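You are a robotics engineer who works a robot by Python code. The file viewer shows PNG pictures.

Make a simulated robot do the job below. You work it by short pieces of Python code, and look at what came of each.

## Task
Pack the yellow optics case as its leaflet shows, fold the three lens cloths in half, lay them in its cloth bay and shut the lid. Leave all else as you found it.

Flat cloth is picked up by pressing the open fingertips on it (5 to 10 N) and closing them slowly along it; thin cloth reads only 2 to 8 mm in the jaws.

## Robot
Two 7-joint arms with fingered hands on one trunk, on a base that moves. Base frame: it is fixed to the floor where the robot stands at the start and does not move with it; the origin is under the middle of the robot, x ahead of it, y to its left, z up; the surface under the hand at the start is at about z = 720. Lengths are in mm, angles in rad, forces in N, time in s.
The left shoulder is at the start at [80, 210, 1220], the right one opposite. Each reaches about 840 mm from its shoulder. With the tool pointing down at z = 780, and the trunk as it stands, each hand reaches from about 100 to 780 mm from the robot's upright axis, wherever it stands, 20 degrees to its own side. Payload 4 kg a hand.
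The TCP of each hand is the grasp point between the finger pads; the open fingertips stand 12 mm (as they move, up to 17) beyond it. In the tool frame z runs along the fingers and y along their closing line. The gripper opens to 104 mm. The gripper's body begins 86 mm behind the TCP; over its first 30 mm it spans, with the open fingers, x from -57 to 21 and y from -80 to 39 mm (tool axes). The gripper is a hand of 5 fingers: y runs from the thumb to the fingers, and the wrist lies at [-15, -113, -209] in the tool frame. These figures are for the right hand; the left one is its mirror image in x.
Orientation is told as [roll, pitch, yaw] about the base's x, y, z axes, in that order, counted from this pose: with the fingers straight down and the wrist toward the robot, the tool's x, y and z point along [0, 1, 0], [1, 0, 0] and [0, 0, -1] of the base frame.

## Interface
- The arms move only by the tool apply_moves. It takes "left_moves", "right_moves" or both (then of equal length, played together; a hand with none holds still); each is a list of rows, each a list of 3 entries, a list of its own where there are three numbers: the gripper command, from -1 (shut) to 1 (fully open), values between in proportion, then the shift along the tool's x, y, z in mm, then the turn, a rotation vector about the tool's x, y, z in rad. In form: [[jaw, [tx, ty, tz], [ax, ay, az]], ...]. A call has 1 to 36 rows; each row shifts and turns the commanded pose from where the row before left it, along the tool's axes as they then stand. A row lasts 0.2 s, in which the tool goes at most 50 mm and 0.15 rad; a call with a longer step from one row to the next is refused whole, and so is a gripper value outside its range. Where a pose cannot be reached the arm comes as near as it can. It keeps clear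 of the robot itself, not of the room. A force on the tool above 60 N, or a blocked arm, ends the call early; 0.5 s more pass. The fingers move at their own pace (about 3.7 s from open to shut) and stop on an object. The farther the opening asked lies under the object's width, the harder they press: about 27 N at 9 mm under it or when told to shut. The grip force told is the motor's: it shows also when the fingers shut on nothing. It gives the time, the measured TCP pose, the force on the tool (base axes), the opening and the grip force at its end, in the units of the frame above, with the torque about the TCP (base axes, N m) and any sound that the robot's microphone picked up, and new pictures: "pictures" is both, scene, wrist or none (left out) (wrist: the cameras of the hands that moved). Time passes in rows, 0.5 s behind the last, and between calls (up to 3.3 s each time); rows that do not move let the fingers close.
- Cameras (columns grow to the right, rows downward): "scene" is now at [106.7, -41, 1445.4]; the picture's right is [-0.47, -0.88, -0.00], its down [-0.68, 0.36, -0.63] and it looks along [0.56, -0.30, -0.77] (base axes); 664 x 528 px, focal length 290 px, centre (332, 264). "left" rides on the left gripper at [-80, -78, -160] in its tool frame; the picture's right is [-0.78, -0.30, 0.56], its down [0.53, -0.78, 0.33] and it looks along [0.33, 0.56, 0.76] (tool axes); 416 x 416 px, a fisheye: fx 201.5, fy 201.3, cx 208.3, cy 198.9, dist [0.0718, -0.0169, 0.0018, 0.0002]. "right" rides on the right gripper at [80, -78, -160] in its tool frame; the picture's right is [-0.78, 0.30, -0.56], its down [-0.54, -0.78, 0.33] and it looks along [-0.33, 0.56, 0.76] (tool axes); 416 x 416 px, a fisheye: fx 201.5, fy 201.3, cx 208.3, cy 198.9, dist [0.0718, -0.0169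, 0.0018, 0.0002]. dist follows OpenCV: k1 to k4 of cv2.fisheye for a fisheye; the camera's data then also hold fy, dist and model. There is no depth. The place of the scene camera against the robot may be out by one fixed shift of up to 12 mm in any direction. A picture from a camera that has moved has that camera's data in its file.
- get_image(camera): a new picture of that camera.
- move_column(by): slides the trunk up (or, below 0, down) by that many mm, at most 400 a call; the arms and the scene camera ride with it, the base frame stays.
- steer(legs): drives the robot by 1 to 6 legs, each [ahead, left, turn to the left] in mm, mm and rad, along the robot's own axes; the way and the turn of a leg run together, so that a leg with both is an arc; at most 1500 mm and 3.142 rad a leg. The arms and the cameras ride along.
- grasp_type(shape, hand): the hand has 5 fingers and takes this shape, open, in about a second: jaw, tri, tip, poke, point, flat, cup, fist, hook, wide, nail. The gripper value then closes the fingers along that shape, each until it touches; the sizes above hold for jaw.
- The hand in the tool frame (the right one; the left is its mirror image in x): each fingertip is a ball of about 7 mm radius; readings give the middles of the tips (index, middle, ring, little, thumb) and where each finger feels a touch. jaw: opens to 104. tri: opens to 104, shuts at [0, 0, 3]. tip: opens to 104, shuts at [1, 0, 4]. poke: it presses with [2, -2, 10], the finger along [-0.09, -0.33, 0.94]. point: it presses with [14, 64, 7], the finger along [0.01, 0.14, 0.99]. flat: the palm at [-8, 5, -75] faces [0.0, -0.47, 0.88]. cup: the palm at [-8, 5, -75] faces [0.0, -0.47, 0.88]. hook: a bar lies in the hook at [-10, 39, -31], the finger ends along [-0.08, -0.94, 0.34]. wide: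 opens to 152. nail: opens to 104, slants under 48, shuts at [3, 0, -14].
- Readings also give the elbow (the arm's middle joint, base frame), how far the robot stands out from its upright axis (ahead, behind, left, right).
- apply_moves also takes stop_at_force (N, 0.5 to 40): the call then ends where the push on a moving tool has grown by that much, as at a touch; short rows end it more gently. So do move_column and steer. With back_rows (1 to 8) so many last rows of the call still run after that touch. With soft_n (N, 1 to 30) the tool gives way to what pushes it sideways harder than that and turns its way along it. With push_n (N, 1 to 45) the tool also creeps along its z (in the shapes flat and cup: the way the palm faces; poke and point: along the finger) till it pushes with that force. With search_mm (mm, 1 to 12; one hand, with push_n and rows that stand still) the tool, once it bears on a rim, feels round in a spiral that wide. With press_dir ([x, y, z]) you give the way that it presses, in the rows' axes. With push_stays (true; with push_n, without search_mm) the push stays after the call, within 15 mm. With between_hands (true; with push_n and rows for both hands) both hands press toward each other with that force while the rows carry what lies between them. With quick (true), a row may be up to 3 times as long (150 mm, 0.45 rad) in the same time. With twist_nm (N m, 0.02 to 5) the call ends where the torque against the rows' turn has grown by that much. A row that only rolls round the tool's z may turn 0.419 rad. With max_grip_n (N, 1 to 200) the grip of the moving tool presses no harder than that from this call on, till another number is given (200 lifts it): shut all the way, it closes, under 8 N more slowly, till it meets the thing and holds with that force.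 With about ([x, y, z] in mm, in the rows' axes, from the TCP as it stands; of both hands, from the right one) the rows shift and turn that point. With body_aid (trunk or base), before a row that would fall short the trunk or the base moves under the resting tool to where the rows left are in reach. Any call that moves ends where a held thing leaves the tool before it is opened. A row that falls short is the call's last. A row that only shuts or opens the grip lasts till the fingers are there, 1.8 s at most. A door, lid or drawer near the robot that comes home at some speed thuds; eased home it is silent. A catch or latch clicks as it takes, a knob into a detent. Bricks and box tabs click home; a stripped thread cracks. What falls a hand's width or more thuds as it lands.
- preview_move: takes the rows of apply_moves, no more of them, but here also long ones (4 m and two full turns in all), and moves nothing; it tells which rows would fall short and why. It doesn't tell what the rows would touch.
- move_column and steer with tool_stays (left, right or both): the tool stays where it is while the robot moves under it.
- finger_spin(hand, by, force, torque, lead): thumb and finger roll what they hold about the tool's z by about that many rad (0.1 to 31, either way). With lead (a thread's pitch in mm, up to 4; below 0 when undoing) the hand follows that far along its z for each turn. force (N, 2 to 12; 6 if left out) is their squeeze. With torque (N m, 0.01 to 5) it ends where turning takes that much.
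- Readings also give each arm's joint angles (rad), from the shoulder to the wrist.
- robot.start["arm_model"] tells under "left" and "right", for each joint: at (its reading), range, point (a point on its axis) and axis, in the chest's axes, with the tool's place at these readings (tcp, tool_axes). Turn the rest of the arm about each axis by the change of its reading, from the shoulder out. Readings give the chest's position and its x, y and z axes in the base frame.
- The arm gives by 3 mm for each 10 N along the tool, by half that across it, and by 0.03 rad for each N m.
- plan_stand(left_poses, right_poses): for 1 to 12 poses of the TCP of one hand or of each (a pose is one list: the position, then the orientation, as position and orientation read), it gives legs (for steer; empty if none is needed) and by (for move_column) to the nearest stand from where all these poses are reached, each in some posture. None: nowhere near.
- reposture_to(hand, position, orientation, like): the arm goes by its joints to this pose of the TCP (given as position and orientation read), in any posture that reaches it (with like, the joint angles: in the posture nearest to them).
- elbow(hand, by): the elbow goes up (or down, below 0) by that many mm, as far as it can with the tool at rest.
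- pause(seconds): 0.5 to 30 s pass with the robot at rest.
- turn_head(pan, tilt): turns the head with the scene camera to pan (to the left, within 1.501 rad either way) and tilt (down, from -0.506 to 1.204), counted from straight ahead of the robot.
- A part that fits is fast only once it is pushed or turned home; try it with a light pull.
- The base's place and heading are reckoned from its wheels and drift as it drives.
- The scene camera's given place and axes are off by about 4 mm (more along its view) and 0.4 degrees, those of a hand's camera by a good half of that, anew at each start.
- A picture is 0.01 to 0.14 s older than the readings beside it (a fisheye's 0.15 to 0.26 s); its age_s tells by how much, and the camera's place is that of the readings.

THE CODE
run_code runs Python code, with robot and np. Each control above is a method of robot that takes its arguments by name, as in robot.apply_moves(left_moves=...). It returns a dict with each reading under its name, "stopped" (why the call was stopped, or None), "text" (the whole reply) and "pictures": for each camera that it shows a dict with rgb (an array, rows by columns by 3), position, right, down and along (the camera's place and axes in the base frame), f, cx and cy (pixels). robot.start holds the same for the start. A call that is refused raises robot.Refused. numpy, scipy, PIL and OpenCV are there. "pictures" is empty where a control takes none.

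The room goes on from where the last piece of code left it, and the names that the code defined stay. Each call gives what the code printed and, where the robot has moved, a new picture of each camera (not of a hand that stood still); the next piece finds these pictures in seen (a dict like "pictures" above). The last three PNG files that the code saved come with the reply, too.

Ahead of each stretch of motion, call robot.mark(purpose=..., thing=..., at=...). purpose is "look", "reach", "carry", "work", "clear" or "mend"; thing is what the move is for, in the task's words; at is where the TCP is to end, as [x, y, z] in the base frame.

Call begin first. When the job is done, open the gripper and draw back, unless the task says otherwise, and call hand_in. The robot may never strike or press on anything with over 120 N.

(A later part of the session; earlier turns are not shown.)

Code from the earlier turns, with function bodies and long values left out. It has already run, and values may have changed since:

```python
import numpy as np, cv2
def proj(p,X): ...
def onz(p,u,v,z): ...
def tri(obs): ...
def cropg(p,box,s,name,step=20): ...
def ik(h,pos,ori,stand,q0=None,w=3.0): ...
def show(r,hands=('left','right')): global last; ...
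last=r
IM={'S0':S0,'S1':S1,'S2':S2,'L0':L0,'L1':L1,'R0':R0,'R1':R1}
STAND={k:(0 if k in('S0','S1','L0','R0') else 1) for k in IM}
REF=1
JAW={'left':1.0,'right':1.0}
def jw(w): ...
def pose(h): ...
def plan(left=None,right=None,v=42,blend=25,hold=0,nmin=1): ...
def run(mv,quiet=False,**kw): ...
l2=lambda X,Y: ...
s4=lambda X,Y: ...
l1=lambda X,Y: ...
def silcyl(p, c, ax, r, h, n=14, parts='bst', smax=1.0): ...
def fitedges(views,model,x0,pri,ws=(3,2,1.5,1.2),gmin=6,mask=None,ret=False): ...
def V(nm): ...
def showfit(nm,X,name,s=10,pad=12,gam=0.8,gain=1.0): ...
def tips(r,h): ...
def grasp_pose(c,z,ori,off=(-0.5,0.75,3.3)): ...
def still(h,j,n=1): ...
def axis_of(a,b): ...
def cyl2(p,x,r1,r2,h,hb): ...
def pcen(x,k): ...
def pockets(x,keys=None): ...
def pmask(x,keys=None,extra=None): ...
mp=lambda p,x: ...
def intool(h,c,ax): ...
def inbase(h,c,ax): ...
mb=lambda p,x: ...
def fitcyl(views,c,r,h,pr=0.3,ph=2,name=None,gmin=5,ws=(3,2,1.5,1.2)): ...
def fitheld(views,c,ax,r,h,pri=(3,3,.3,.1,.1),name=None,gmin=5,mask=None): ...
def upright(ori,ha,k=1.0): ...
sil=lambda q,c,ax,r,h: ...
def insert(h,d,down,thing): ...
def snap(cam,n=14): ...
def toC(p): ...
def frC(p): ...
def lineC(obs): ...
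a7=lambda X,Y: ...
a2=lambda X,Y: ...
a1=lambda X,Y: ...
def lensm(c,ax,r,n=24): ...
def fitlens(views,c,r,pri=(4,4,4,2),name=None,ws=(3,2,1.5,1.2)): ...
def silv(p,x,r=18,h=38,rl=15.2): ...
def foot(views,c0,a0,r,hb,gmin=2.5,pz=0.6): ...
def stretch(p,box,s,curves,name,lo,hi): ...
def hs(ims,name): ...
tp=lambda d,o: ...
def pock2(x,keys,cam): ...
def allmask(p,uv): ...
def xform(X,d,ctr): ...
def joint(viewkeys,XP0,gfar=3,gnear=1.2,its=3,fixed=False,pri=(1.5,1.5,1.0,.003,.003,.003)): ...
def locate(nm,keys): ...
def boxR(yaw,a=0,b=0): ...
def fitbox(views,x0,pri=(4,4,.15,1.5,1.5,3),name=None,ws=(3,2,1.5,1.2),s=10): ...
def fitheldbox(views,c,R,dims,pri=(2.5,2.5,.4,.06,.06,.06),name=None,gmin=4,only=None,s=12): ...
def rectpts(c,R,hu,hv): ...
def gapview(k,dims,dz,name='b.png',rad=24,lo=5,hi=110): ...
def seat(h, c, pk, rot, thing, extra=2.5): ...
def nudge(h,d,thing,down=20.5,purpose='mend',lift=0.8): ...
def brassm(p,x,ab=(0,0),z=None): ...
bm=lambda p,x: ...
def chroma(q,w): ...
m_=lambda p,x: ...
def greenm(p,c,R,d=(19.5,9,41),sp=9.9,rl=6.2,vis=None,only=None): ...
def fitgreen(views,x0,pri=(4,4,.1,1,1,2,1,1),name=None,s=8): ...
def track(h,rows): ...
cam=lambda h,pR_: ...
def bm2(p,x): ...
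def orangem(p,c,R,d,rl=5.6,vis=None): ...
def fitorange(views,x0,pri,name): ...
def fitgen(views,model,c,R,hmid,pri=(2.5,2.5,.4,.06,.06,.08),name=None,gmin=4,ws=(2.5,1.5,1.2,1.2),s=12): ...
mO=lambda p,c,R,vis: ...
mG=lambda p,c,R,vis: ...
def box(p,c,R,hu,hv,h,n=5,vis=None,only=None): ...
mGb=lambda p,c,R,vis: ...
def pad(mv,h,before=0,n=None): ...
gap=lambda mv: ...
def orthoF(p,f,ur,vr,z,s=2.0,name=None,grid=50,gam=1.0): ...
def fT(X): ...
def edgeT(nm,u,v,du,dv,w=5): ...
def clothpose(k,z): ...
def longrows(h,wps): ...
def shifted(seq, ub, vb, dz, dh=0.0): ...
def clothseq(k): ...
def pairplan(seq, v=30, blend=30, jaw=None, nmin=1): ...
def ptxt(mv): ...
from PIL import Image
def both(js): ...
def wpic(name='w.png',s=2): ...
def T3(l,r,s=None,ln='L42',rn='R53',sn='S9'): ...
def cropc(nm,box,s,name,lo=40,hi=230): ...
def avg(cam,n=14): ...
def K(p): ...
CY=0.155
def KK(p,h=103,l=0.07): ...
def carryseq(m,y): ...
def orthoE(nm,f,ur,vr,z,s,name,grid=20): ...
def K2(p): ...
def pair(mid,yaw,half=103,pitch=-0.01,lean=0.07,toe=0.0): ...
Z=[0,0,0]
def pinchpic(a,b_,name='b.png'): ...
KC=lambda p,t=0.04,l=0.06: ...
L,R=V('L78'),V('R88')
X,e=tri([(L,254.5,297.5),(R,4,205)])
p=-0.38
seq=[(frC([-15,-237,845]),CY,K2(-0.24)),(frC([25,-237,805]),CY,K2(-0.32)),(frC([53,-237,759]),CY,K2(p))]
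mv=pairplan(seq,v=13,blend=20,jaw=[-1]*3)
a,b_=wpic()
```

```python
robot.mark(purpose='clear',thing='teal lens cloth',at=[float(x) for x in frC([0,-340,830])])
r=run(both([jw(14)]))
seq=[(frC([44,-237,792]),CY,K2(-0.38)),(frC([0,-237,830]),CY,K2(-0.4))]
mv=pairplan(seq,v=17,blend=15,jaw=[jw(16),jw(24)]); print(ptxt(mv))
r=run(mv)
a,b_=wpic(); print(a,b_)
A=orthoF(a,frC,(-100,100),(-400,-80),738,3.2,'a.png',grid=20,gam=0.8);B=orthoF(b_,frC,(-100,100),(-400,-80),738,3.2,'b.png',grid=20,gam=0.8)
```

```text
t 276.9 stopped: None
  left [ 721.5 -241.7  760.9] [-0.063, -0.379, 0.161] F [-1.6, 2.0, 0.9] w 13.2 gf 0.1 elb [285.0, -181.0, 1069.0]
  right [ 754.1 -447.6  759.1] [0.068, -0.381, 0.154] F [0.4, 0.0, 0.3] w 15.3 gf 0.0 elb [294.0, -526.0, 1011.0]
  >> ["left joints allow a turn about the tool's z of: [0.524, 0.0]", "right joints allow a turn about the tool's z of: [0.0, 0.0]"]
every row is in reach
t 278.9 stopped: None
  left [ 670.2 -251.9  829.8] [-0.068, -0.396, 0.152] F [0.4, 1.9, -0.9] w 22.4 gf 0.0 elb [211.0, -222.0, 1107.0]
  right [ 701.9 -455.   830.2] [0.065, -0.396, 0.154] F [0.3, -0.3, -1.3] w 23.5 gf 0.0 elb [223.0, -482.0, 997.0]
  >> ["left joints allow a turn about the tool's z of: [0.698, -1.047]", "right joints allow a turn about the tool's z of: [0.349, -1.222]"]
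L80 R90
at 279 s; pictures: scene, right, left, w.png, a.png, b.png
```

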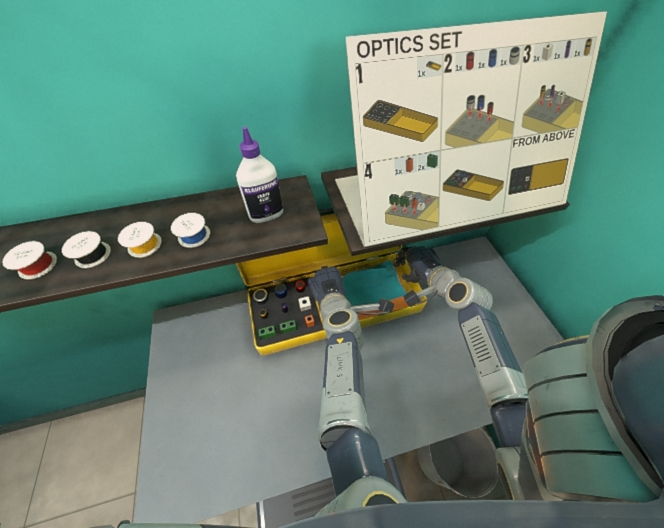

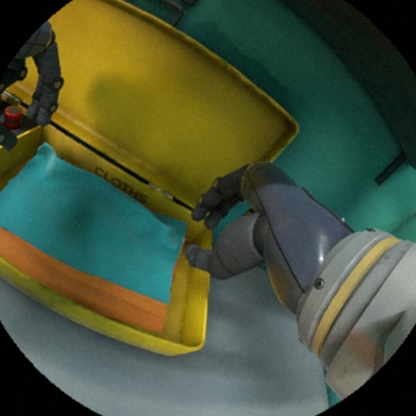

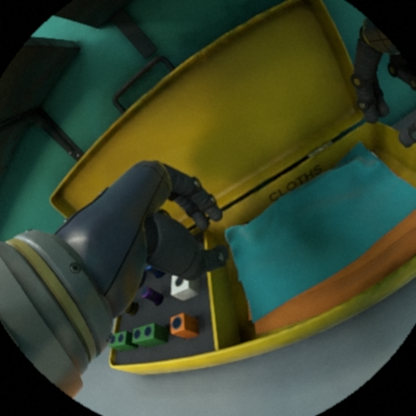

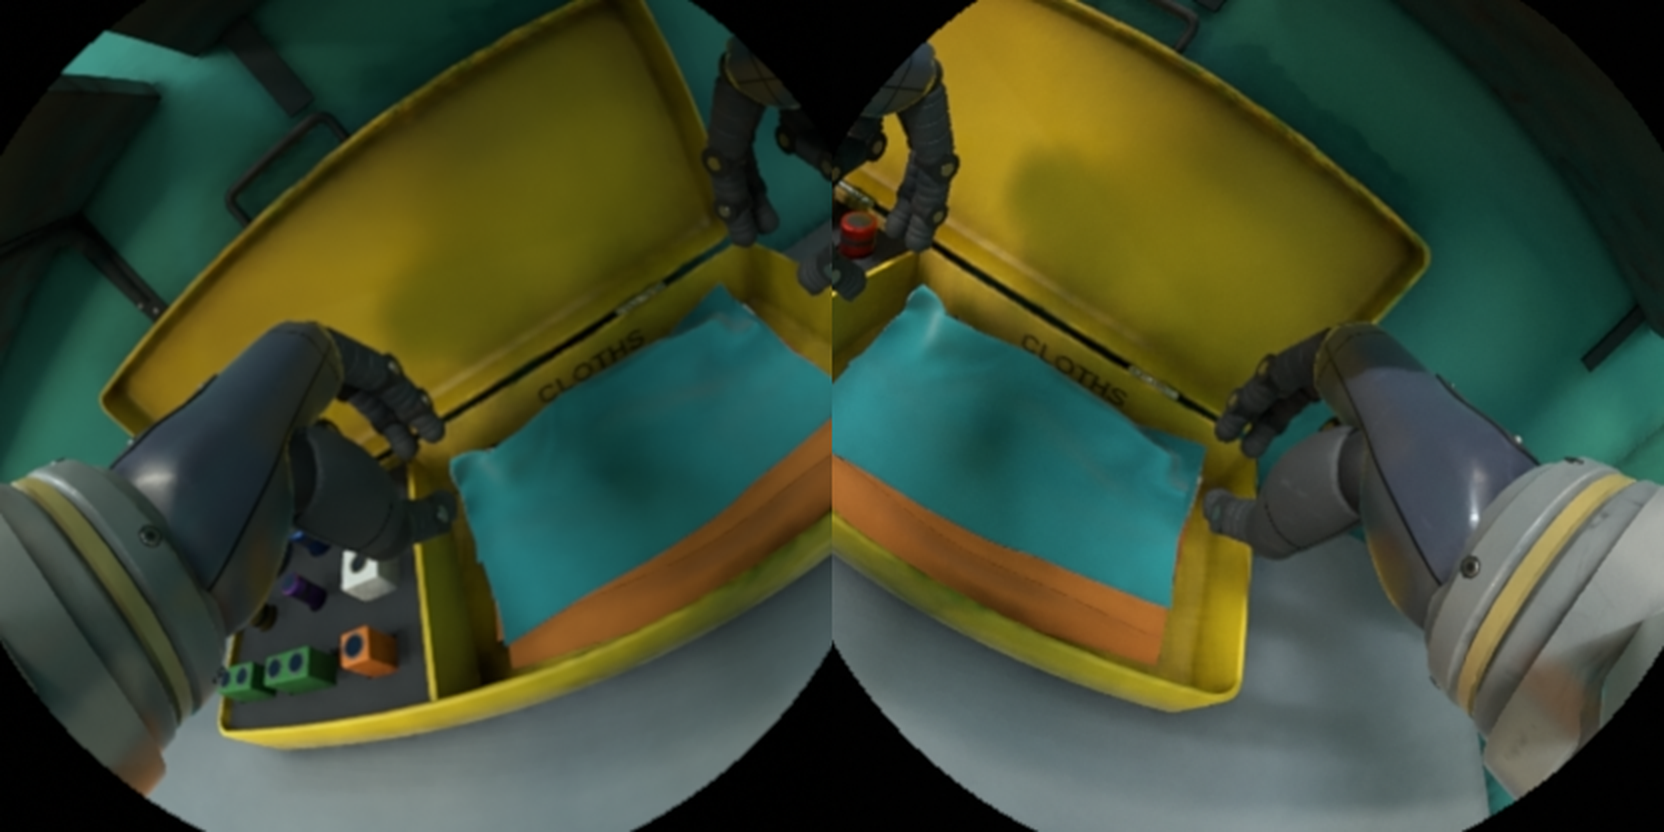

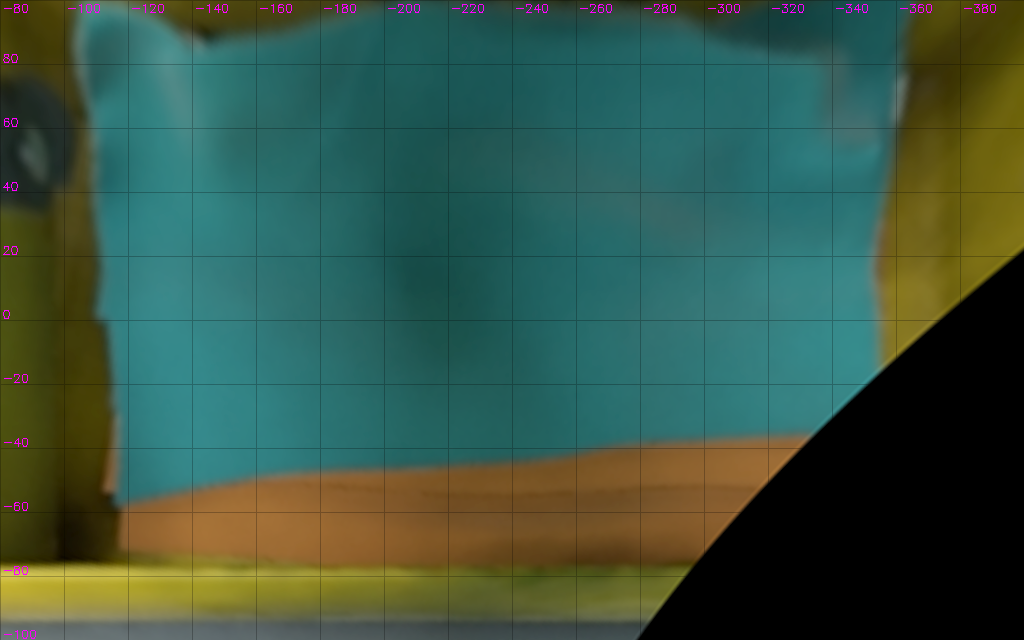

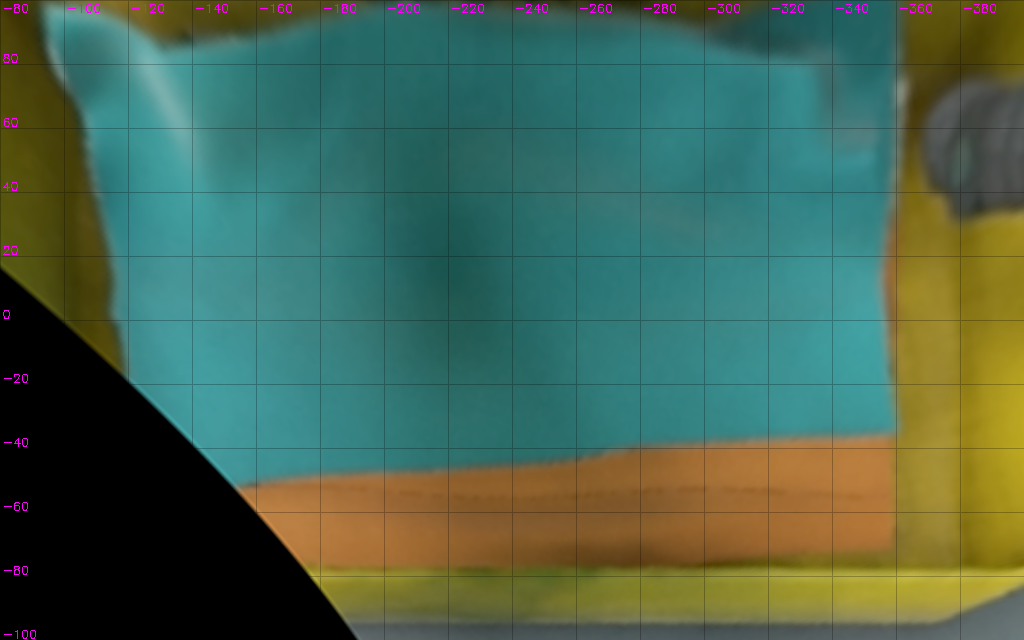

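```python
IM['L81']=avg('left',60); STAND['L81']=REF; IM['R91']=avg('right',60); STAND['R91']=REF
def zoom(nm,box,s,gam=0.7):
    im=IM[nm]['rgb'][box[1]:box[3],box[0]:box[2]].astype(np.float32); im=cv2.resize(im,None,fx=s,fy=s,interpolation=cv2.INTER_LANCZOS4)
    im=im+0.8*(im-cv2.GaussianBlur(im,(0,0),2*s)); return np.clip((np.clip(im,0,255)/200.)**gam*255,0,255).astype(np.uint8)
Image.fromarray(zoom('L81',(205,215,295,345),8)).save('a.png'); Image.fromarray(zoom('R91',(120,200,210,340),7)).save('b.png')
c=snap('scene'); Image.fromarray(zoom(c,(320,245,440,335),9)).save('c.png')
```

```text
at 279 s; pictures: a.png, b.png, c.png
```

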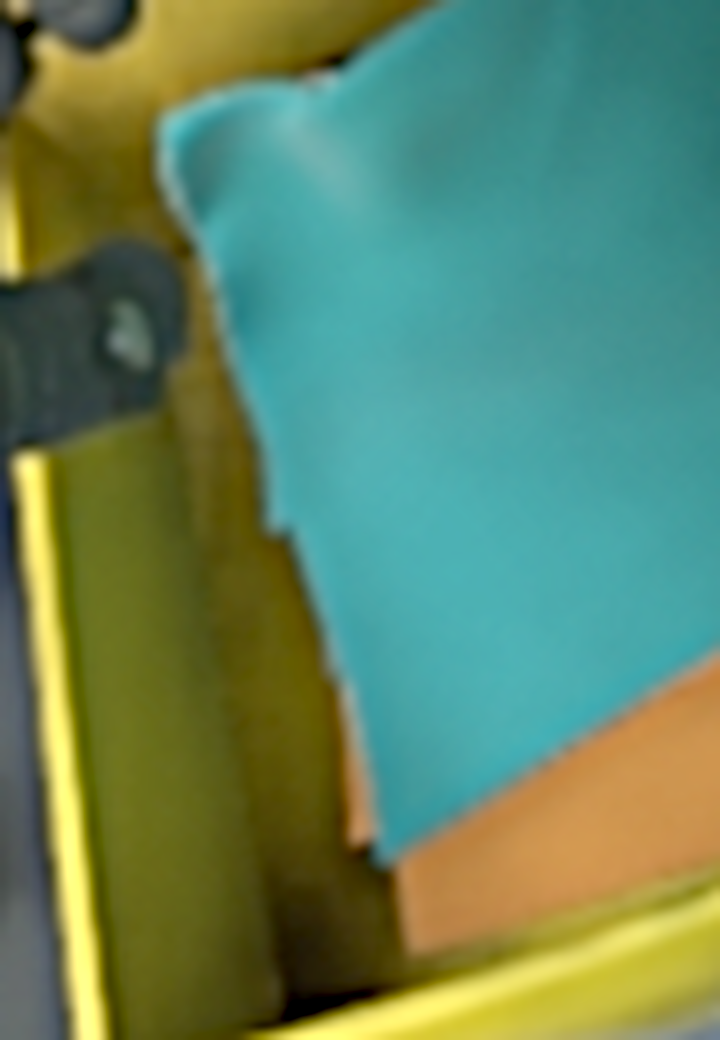

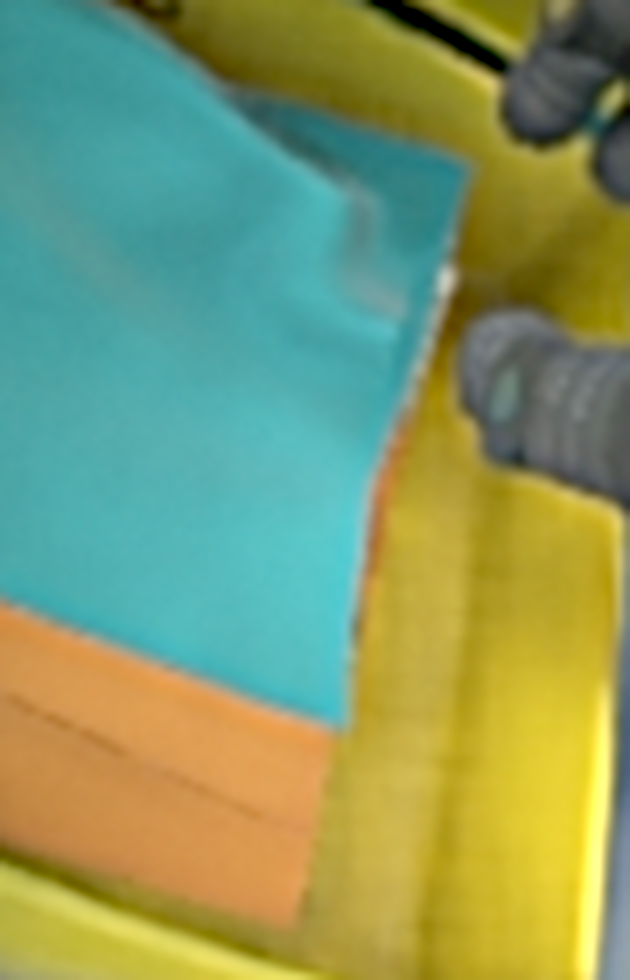

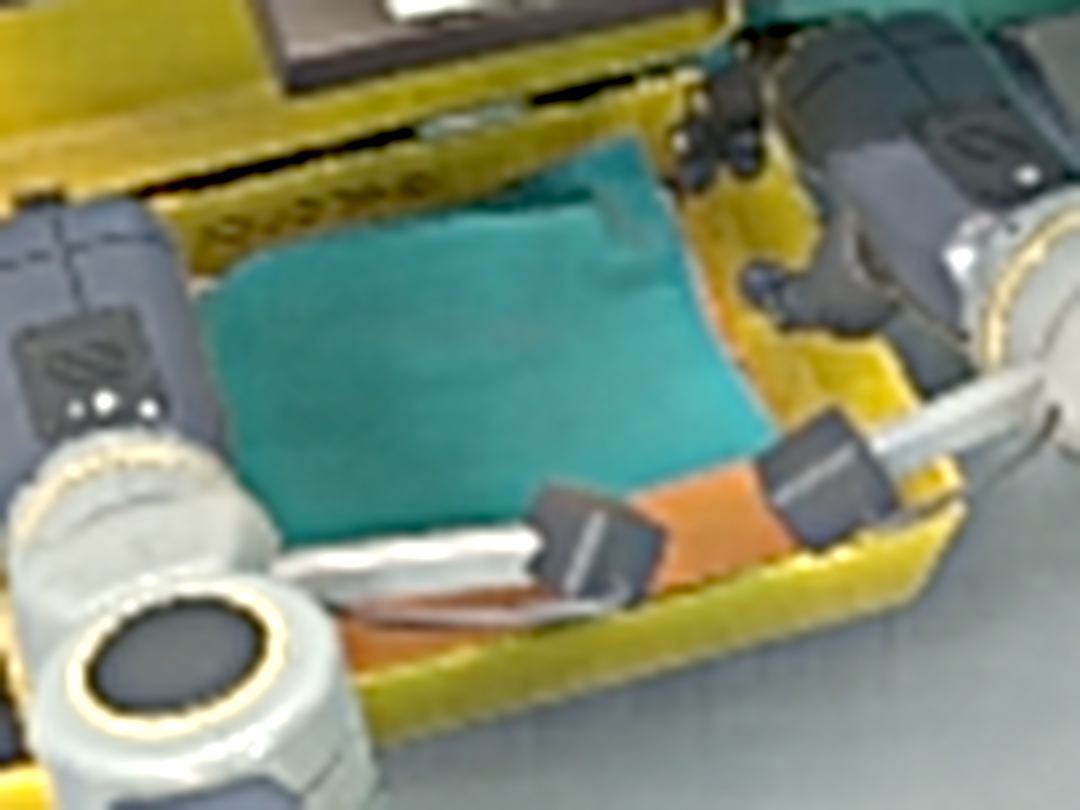

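```python
L,R=V('L81'),V('R91')
cropg(IM['R91'],(0,130,80,220),10,'a.png',10); cropg(IM['L81'],(336,125,416,215),10,'b.png',10)
for z in (730,740,750): print(z,'step',toC(onz(L,238.5,281,z)).round(1),proj(R,onz(L,238.5,281,z)).round(1),'corner',toC(onz(L,253,323,z)).round(1),'step2',toC(onz(L,246,299,z)).round(1))
for nm,l,r_ in [('left crest',(225.5,230),(43.5,144)),('right lobe',(360,143),(187,223)),('right pleat',(370,163),(177,245))]:
    X,e=tri([(L,*l),(R,*r_)]); print(nm,toC(X).round(1),e)
```

```text
730 step [   5.6 -106.8  730. ] [  6.6 180.1] corner [ -55.7 -113.6  730. ] step2 [ -23.3 -111.6  730. ]
740 step [  -0.8 -111.   740. ] [  5.  178.8] corner [ -59.3 -117.6  740. ] step2 [ -28.4 -115.6  740. ]
750 step [  -7.2 -115.3  750. ] [  3.2 177.5] corner [ -62.9 -121.5  750. ] step2 [ -33.4 -119.7  750. ]
left crest [  59.3 -122.2  770.9] [array([0.6, 1. ]), array([ 0.6, -1.1])]
right lobe [  92.5 -355.5  751.4] [array([-0.4, -0.7]), array([-0.4,  0.6])]
right pleat [  89.6 -367.3  702.6] [array([0.6, 0.8]), array([ 0.4, -0.9])]
at 279 s; pictures: a.png, b.png
```

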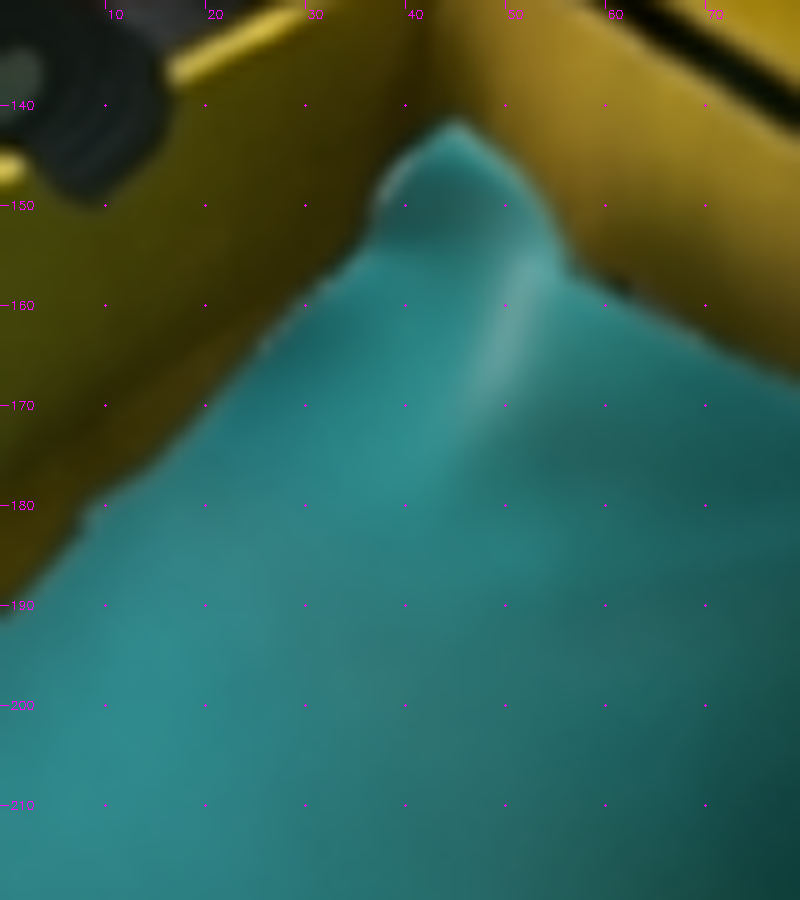

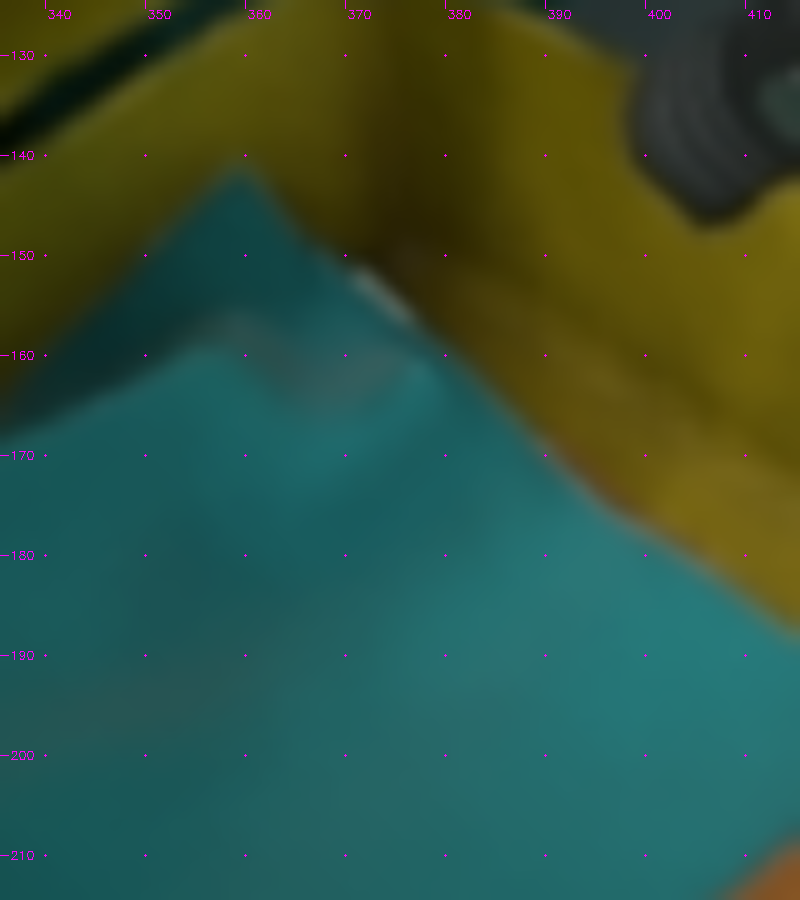

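```python
for nm,l,r_ in [('left crest tip',(225.5,230),(44.5,142.5)),('left crest foot',(246,224),(56,157)),('F corner',(359.5,142),(187,223)),('right fold end',(379,163),(177.5,245)),('right bulge',(358,157),(171,227)),('N',(416,188),(169,303))]:
    X,e=tri([(L,*l),(R,*r_)]); print(nm,toC(X).round(1),e)
print(last['left_joint angles'],last['right_joint angles'])
Lo=(-0.03,-0.38,CY)
mv=plan(left=[(frC([50,-130,790]),Lo,jw(18)),(frC([56,-130,761]),Lo,jw(18))],v=16,blend=15)
mv2=dict(mv); mv2['right_moves']=[[JAW['right'],Z,Z]]*len(mv['left_moves']); print(gap(mv2),len(mv['left_moves']),ptxt(mv))
```

```text
left crest tip [  60.8 -121.8  771.1] [array([0.2, 0.3]), array([ 0.2, -0.3])]
left crest foot [  49.9 -152.2  771.9] [array([0.3, 0.5]), array([ 0.3, -0.5])]
F corner [  92.6 -355.3  752.5] [array([-0.1, -0.2]), array([-0.1,  0.2])]
right fold end [  51.3 -352.8  739.8] [array([-0.9, -1.5]), array([-0.8,  1.4])]
right bulge [  71.3 -333.4  749.2] [array([-0. , -0.1]), array([-0. ,  0.1])]
N [ -18.9 -364.7  725.8] [array([5.4, 4.5]), array([ 0.8, -6.8])]
[1.491, -0.934, -1.281, 1.138, -2.342, -0.229, 1.491] [-1.154, -0.321, 1.36, 1.511, 0.922, -0.506, -0.648]
67.42247651413236 8 left hand would fall short: row 8 (row 8: joint 1 at its end (1 is at the shoulder); short by 5.0 mm and 0.0 rad; another posture of the arm reaches the last pose; with body_aid the robot looks for a place from which the rows are in reach)
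at 279 s; pictures: scene
```

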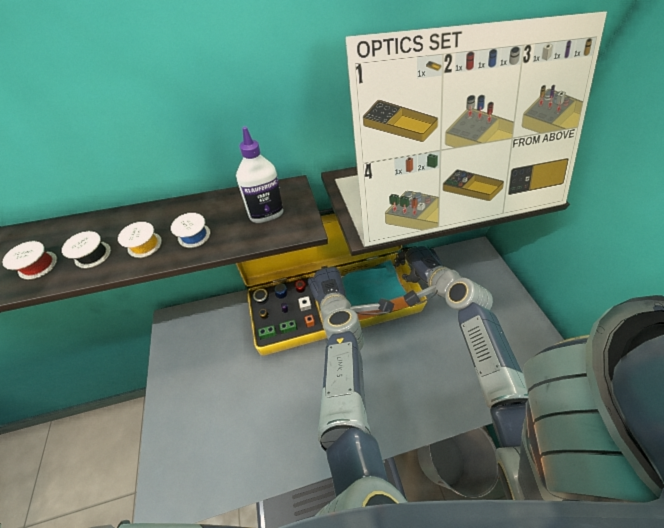

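```python
robot.mark(purpose='mend',thing='teal lens cloth (lower half tucked under)',at=[float(x) for x in frC([56,-130,761])])
r=robot.elbow(hand='left',by=-110); show(r); print(r['left_joint angles']); print([l for l in r['text'].split('\n') if 'elbow' in l or 'allow' in l])
mv=plan(left=[(frC([50,-130,790]),Lo,jw(18)),(frC([56,-130,761]),Lo,jw(18))],v=16,blend=15); print(ptxt(mv))
```

```text
t 281.0 stopped: None
  left [ 670.2 -251.9  829.8] [-0.066, -0.396, 0.152] F [-0.1, 1.5, 0.9] w 22.4 gf 0.0 elb [235.0, -80.0, 998.0]
  right [ 702.3 -455.5  830.2] [0.063, -0.403, 0.154] F [-0.3, -0.7, -1.0] w 23.5 gf 0.1 elb [222.0, -483.0, 997.0]
[1.719, -0.401, -2.384, 1.138, -1.213, -0.777, 1.253]
['left_elbow: [235.0, -80.0, 998.0]', 'right_elbow: [222.0, -483.0, 997.0]']
left hand would fall short: row 7 (row 7: joint 1 at its end (1 is at the shoulder); short by 4.0 mm and 0.0 rad; another posture of the arm reaches the last pose; with body_aid the robot looks for a place from which the rows are in reach)
at 281 s; pictures: scene
```

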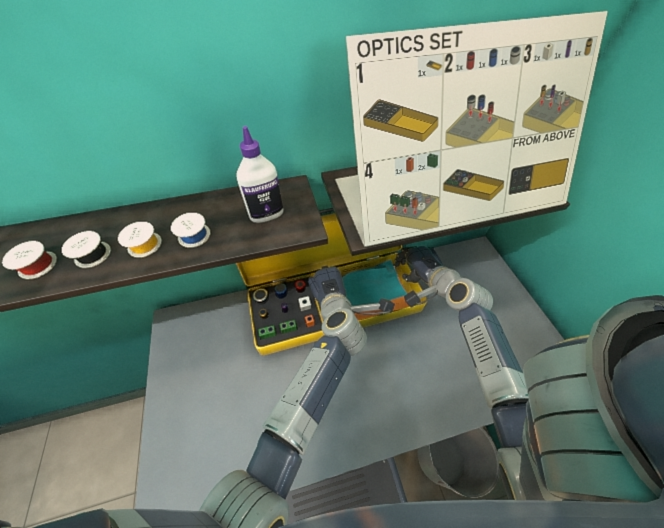

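```python
q0=np.array(last['left_joint angles'])
for zc in (1280,1240,1200,1160):
    for tp in (frC([56,-130,761]),frC([-55,-134,895])):
        print(zc,np.round(toC(tp)),[np.round(x,2).tolist() if hasattr(x,'__len__') else round(float(x),2) for x in ik('left',tp,Lo,(168,-196,0.12,zc),q0)])
```

```text
1280 [  56. -130.  761.] [[1.85, -0.79, -1.57, 0.69, -2.54, -0.36, 1.81], 6.19, [[220.48, 22.86, 1350.0], [220.54, 22.76, 1280.0], [245.2, -35.99, 1216.54], [284.46, -180.95, 1068.37], [372.05, -191.13, 1025.41], [535.46, -243.24, 914.98], [595.09, -236.19, 878.92]], [[-0.0, 0.0, 1.0], [0.92, 0.39, 0.0], [-0.27, 0.65, 0.71], [0.27, -0.65, 0.71], [-0.8, 0.26, 0.54], [-0.52, 0.14, -0.84], [-0.85, -0.1, 0.51]]]
1280 [ -55. -134.  895.] [[1.53, -0.35, -2.41, 1.42, -1.09, -1.07, 1.1], 0.0, [[220.48, 22.86, 1350.0], [220.53, 22.78, 1280.0], [223.09, -7.91, 1195.51], [214.66, -66.83, 993.11], [285.33, -127.7, 1023.45], [432.09, -267.46, 1046.81], [491.5, -259.87, 1010.49]], [[-0.0, 0.0, 1.0], [1.0, 0.08, 0.0], [-0.03, 0.34, 0.94], [-0.69, -0.69, 0.23], [-0.72, 0.69, -0.11], [-0.39, -0.53, -0.75], [-0.85, -0.11, 0.52]]]
1240 [  56. -130.  761.] [[1.85, -0.64, -2.06, 0.84, -1.63, -0.53, 1.31], 0.0, [[220.48, 22.86, 1310.0], [220.54, 22.76, 1240.0], [241.36, -26.8, 1167.91], [270.91, -142.44, 993.95], [363.75, -170.16, 978.67], [541.14, -246.38, 912.8], [600.55, -238.78, 876.49]], [[-0.0, 0.0, 1.0], [0.92, 0.39, 0.0], [-0.23, 0.55, 0.8], [-0.16, -0.83, 0.53], [-0.87, 0.37, 0.32], [-0.45, -0.35, -0.82], [-0.85, -0.11, 0.52]]]
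1240 [ -55. -134.  895.] [[1.53, -0.39, -2.41, 1.52, -1.06, -1.14, 0.98], 0.0, [[220.48, 22.86, 1310.0], [220.53, 22.78, 1240.0], [223.31, -11.54, 1156.93], [215.46, -79.15, 957.23], [284.91, -134.66, 998.66], [432.09, -267.46, 1046.81], [491.5, -259.87, 1010.49]], [[-0.0, 0.0, 1.0], [1.0, 0.08, 0.0], [-0.03, 0.38, 0.92], [-0.69, -0.67, 0.26], [-0.72, 0.65, -0.24], [-0.34, -0.63, -0.69], [-0.85, -0.11, 0.52]]]
1200 [  56. -130.  761.] [[1.85, -0.59, -2.23, 1.0, -1.32, -0.65, 1.1], 0.0, [[220.48, 22.86, 1270.0], [220.54, 22.76, 1200.0], [239.89, -23.28, 1125.22], [266.69, -127.51, 943.76], [358.89, -160.9, 945.88], [541.14, -246.37, 912.81], [600.55, -238.78, 876.49]], [[-0.0, 0.0, 1.0], [0.92, 0.39, 0.0], [-0.22, 0.51, 0.83], [-0.32, -0.84, 0.44], [-0.89, 0.42, 0.16], [-0.39, -0.54, -0.75], [-0.85, -0.11, 0.52]]]
1200 [ -55. -134.  895.] [[1.53, -0.45, -2.41, 1.59, -1.06, -1.2, 0.86], 0.0, [[220.48, 22.86, 1270.0], [220.53, 22.78, 1200.0], [223.89, -16.6, 1119.22], [217.4, -96.43, 924.05], [285.39, -144.98, 975.44], [432.09, -267.46, 1046.81], [491.5, -259.87, 1010.49]], [[-0.0, 0.0, 1.0], [1.0, 0.08, 0.0], [-0.04, 0.44, 0.9], [-0.69, -0.66, 0.29], [-0.72, 0.6, -0.35], [-0.29, -0.72, -0.63], [-0.85, -0.11, 0.52]]]
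1160 [  56. -130.  761.] [[1.85, -0.58, -2.31, 1.13, -1.16, -0.75, 0.95], 0.0, [[220.48, 22.86, 1230.0], [220.54, 22.76, 1160.0], [239.67, -22.77, 1084.85], [266.48, -124.47, 901.97], [357.05, -158.61, 917.86], [541.14, -246.37, 912.81], [600.55, -238.78, 876.49]], [[-0.0, 0.0, 1.0], [0.92, 0.39, 0.0], [-0.21, 0.51, 0.84], [-0.38, -0.83, 0.4], [-0.9, 0.43, 0.02], [-0.33, -0.66, -0.68], [-0.85, -0.11, 0.52]]]
1160 [ -55. -134.  895.] [[1.54, -0.53, -2.42, 1.65, -1.07, -1.25, 0.75], 0.0, [[220.48, 22.86, 1230.0], [220.53, 22.78, 1160.0], [224.85, -22.8, 1082.6], [220.63, -117.72, 894.23], [286.86, -158.08, 954.29], [432.09, -267.45, 1046.81], [491.5, -259.87, 1010.49]], [[-0.0, 0.0, 1.0], [1.0, 0.09, 0.0], [-0.05, 0.51, 0.86], [-0.69, -0.64, 0.34], [-0.71, 0.54, -0.45], [-0.24, -0.79, -0.56], [-0.85, -0.11, 0.52]]]
at 281 s; pictures: none, as the robot has not moved
```

```python
r=robot.move_column(by=-50,tool_stays='both'); show(r); print(r['left_joint angles'],r['right_joint angles'])
mv=plan(left=[(frC([52,-129,792]),Lo,jw(18)),(frC([56,-129,762]),Lo,jw(18))],v=14,blend=15)
for row in mv['left_moves']: row[0]=jw(18)
t=ptxt(mv); print(t); assert t.startswith('every')
r=run(mv)
a,b_=wpic(); print(a,b_,toC(pose('left')[0]))
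Image.fromarray(np.hstack([zoom(a,(170,180,280,290),6),zoom(b_,(0,90,110,200),6)])).save('a.png')
```

```text
t 282.4 stopped: None
  left [ 670.3 -252.3  830.7] [-0.068, -0.396, 0.15] F [-0.9, 1.3, 0.3] w 22.4 gf 0.0 elb [232.0, -85.0, 950.0]
  right [ 702.1 -455.   830.8] [0.063, -0.403, 0.154] F [0.9, -0.6, -0.7] w 23.7 gf 0.1 elb [224.0, -475.0, 945.0]
[1.684, -0.417, -2.372, 1.297, -1.098, -0.864, 1.068] [-1.148, -0.302, 1.426, 1.667, 0.805, -0.658, -0.524]
every row is in reach
t 284.6 stopped: None
  left [ 724.9 -237.7  762.2] [-0.028, -0.386, 0.161] F [-3.2, 0.9, 3.2] w 16.7 gf 0.0 elb [263.0, -153.0, 990.0]
  >> ["left joints allow a turn about the tool's z of: [0.175, -0.349]"]
L82 R92 [  56.13 -128.53  762.2 ]
at 285 s; pictures: scene, left, w.png, a.png
```

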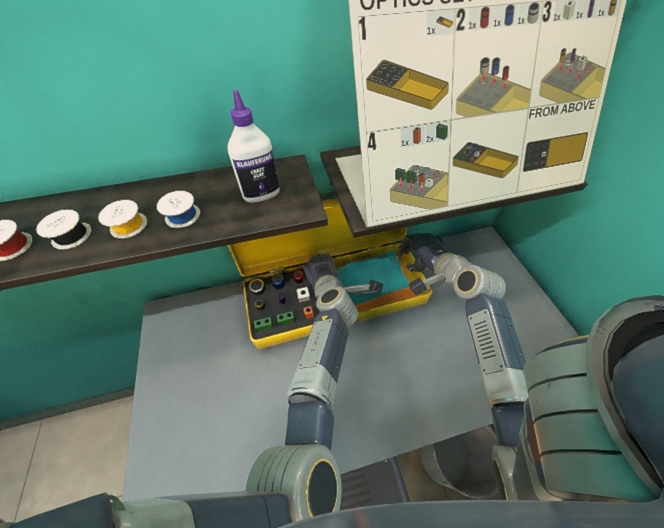

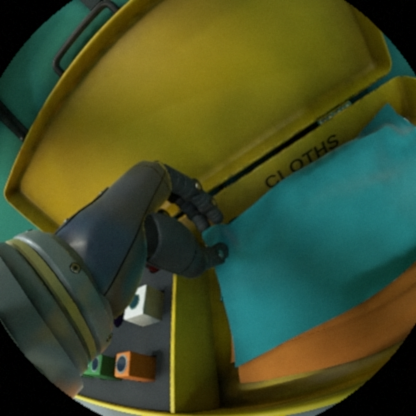

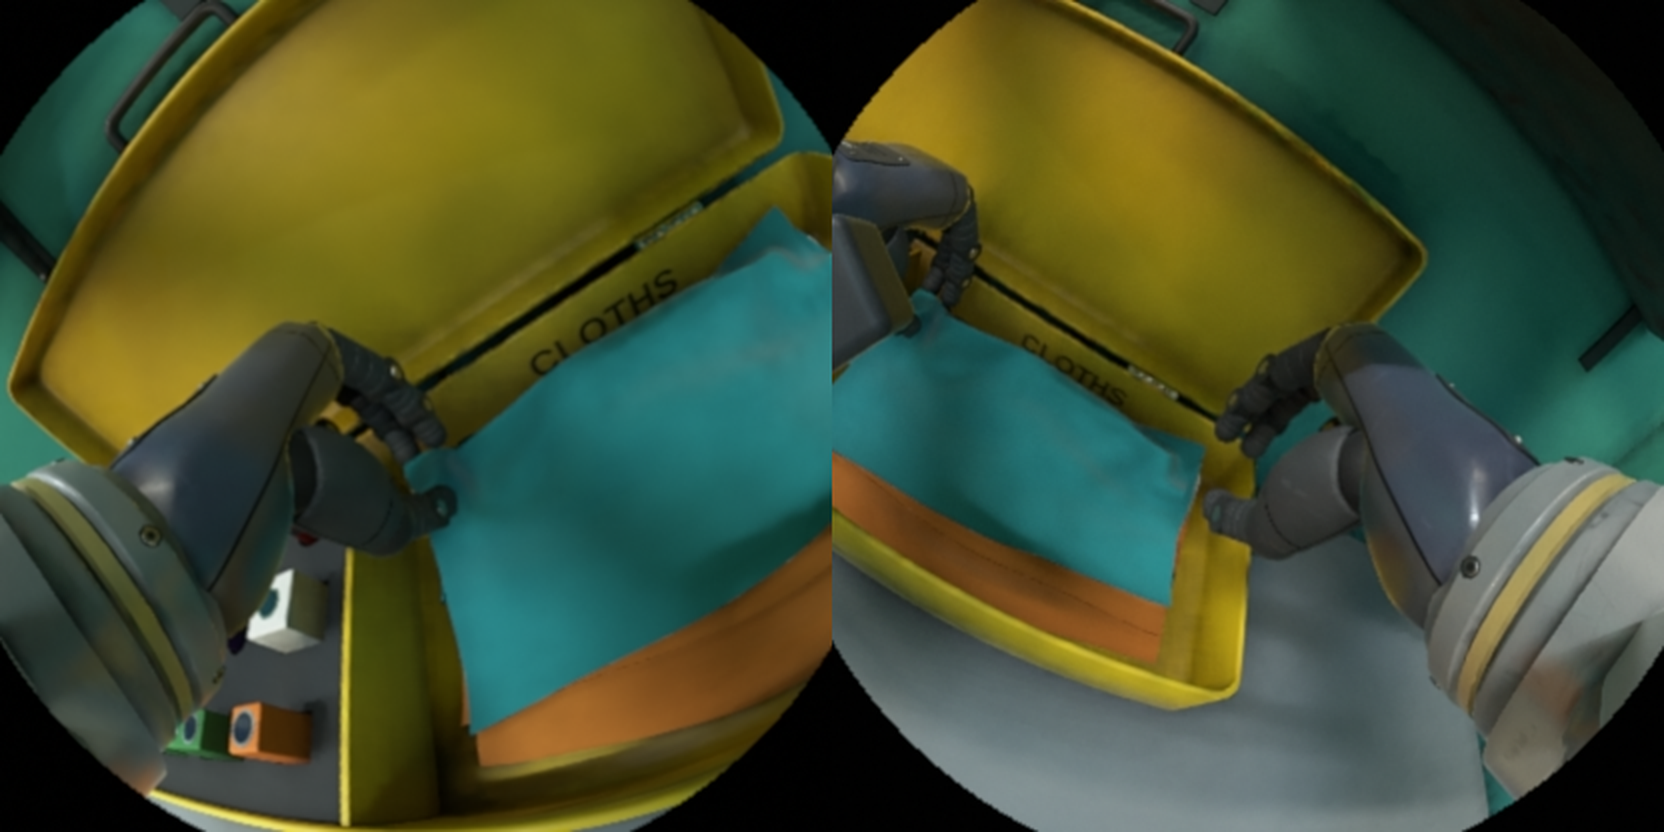

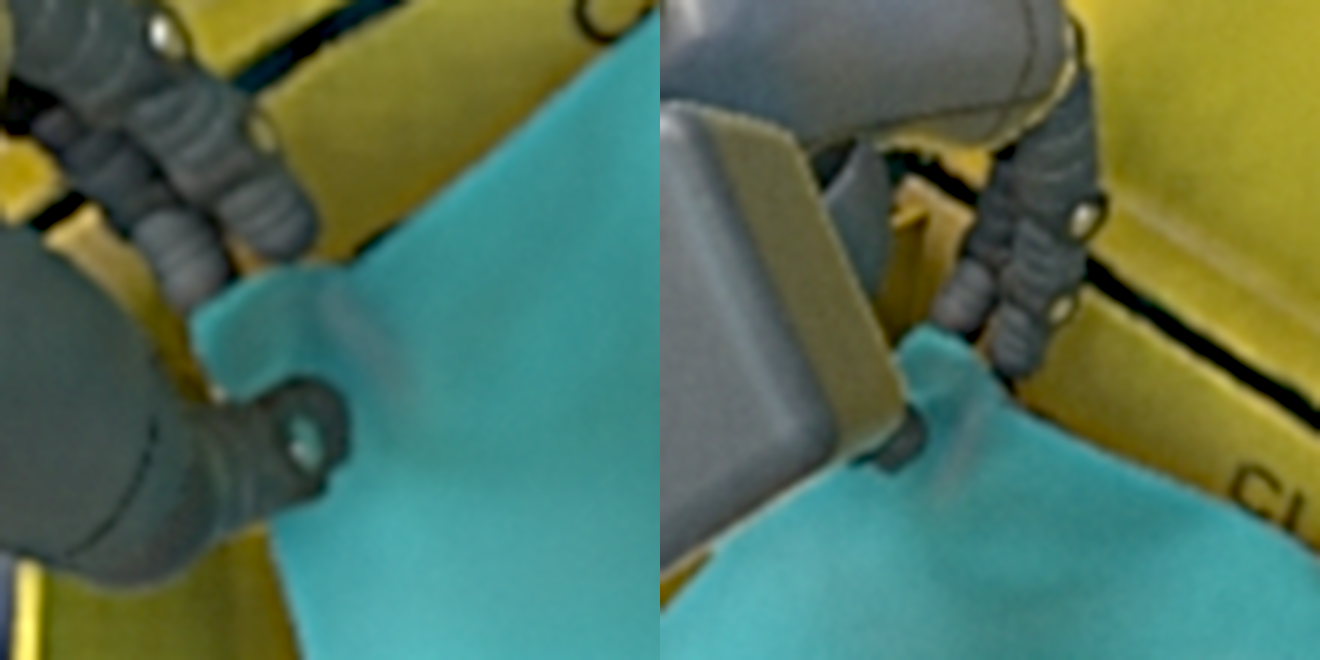

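```python
import inspect
a,b=wpic()
s=snap('scene')
print(a,b,s)
```

```text
L83 R93 S14
at 285 s; pictures: w.png
```

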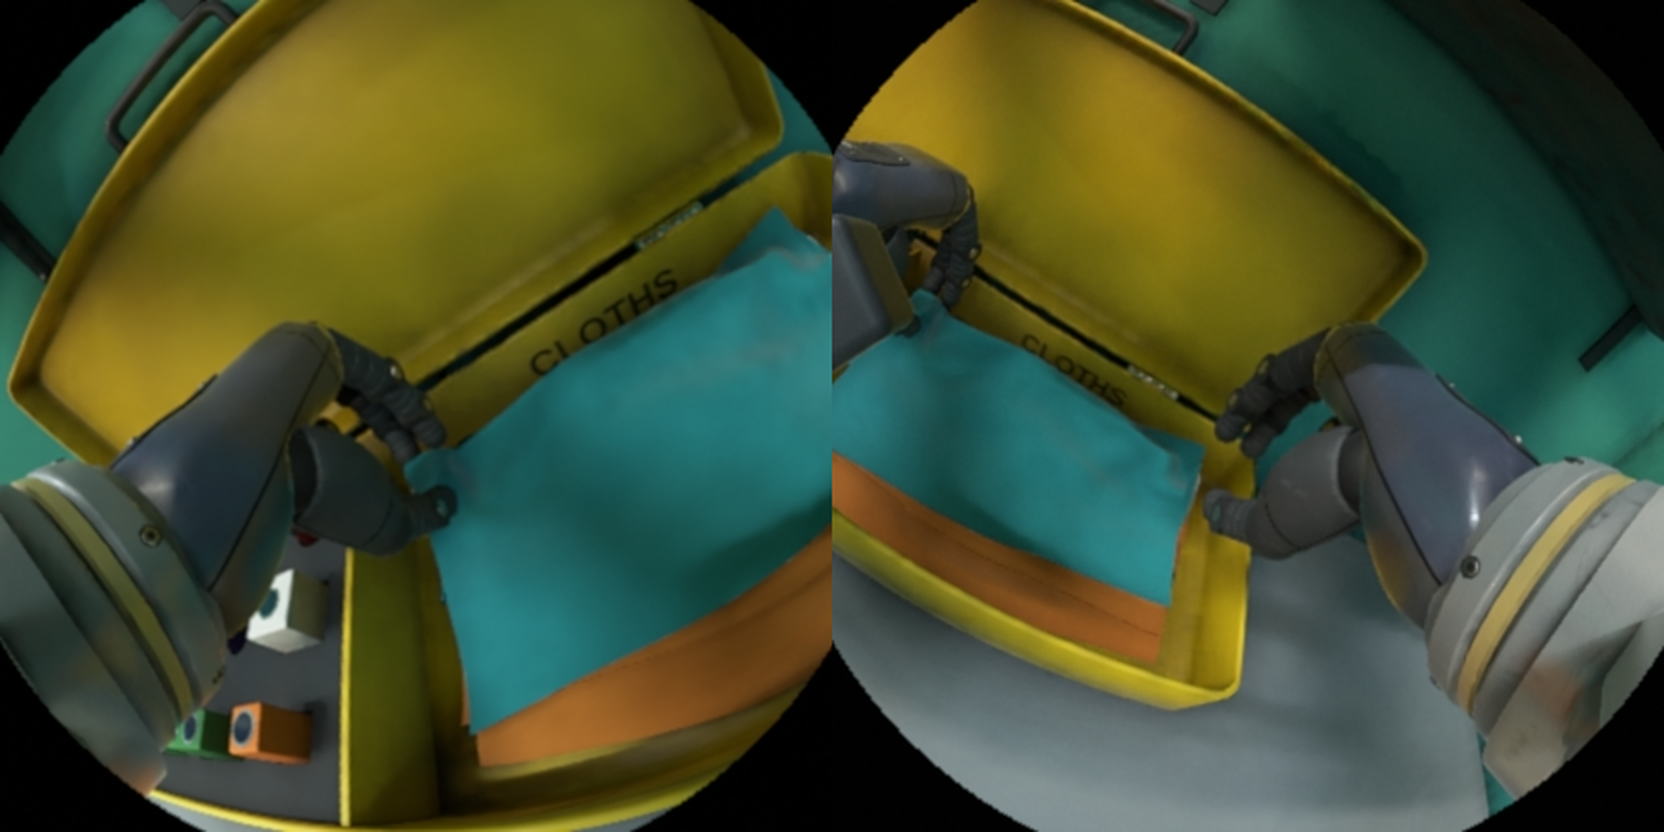

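```python
robot.mark(purpose="mend",thing="teal lens cloth",at=[725,-238,762])
r=run(still('left',-1),max_grip_n=12)
a,b=wpic()
print(a,b)
```

```text
t 286.3 stopped: None
  left [ 725.3 -237.5  761.7] [-0.03, -0.384, 0.161] F [-0.8, 1.4, 1.4] w 0.0 gf 12.2 elb [263.0, -153.0, 990.0]
  >> ["left joints allow a turn about the tool's z of: [0.175, -0.349]"]
L84 R94
at 287 s; pictures: scene, left, w.png
```

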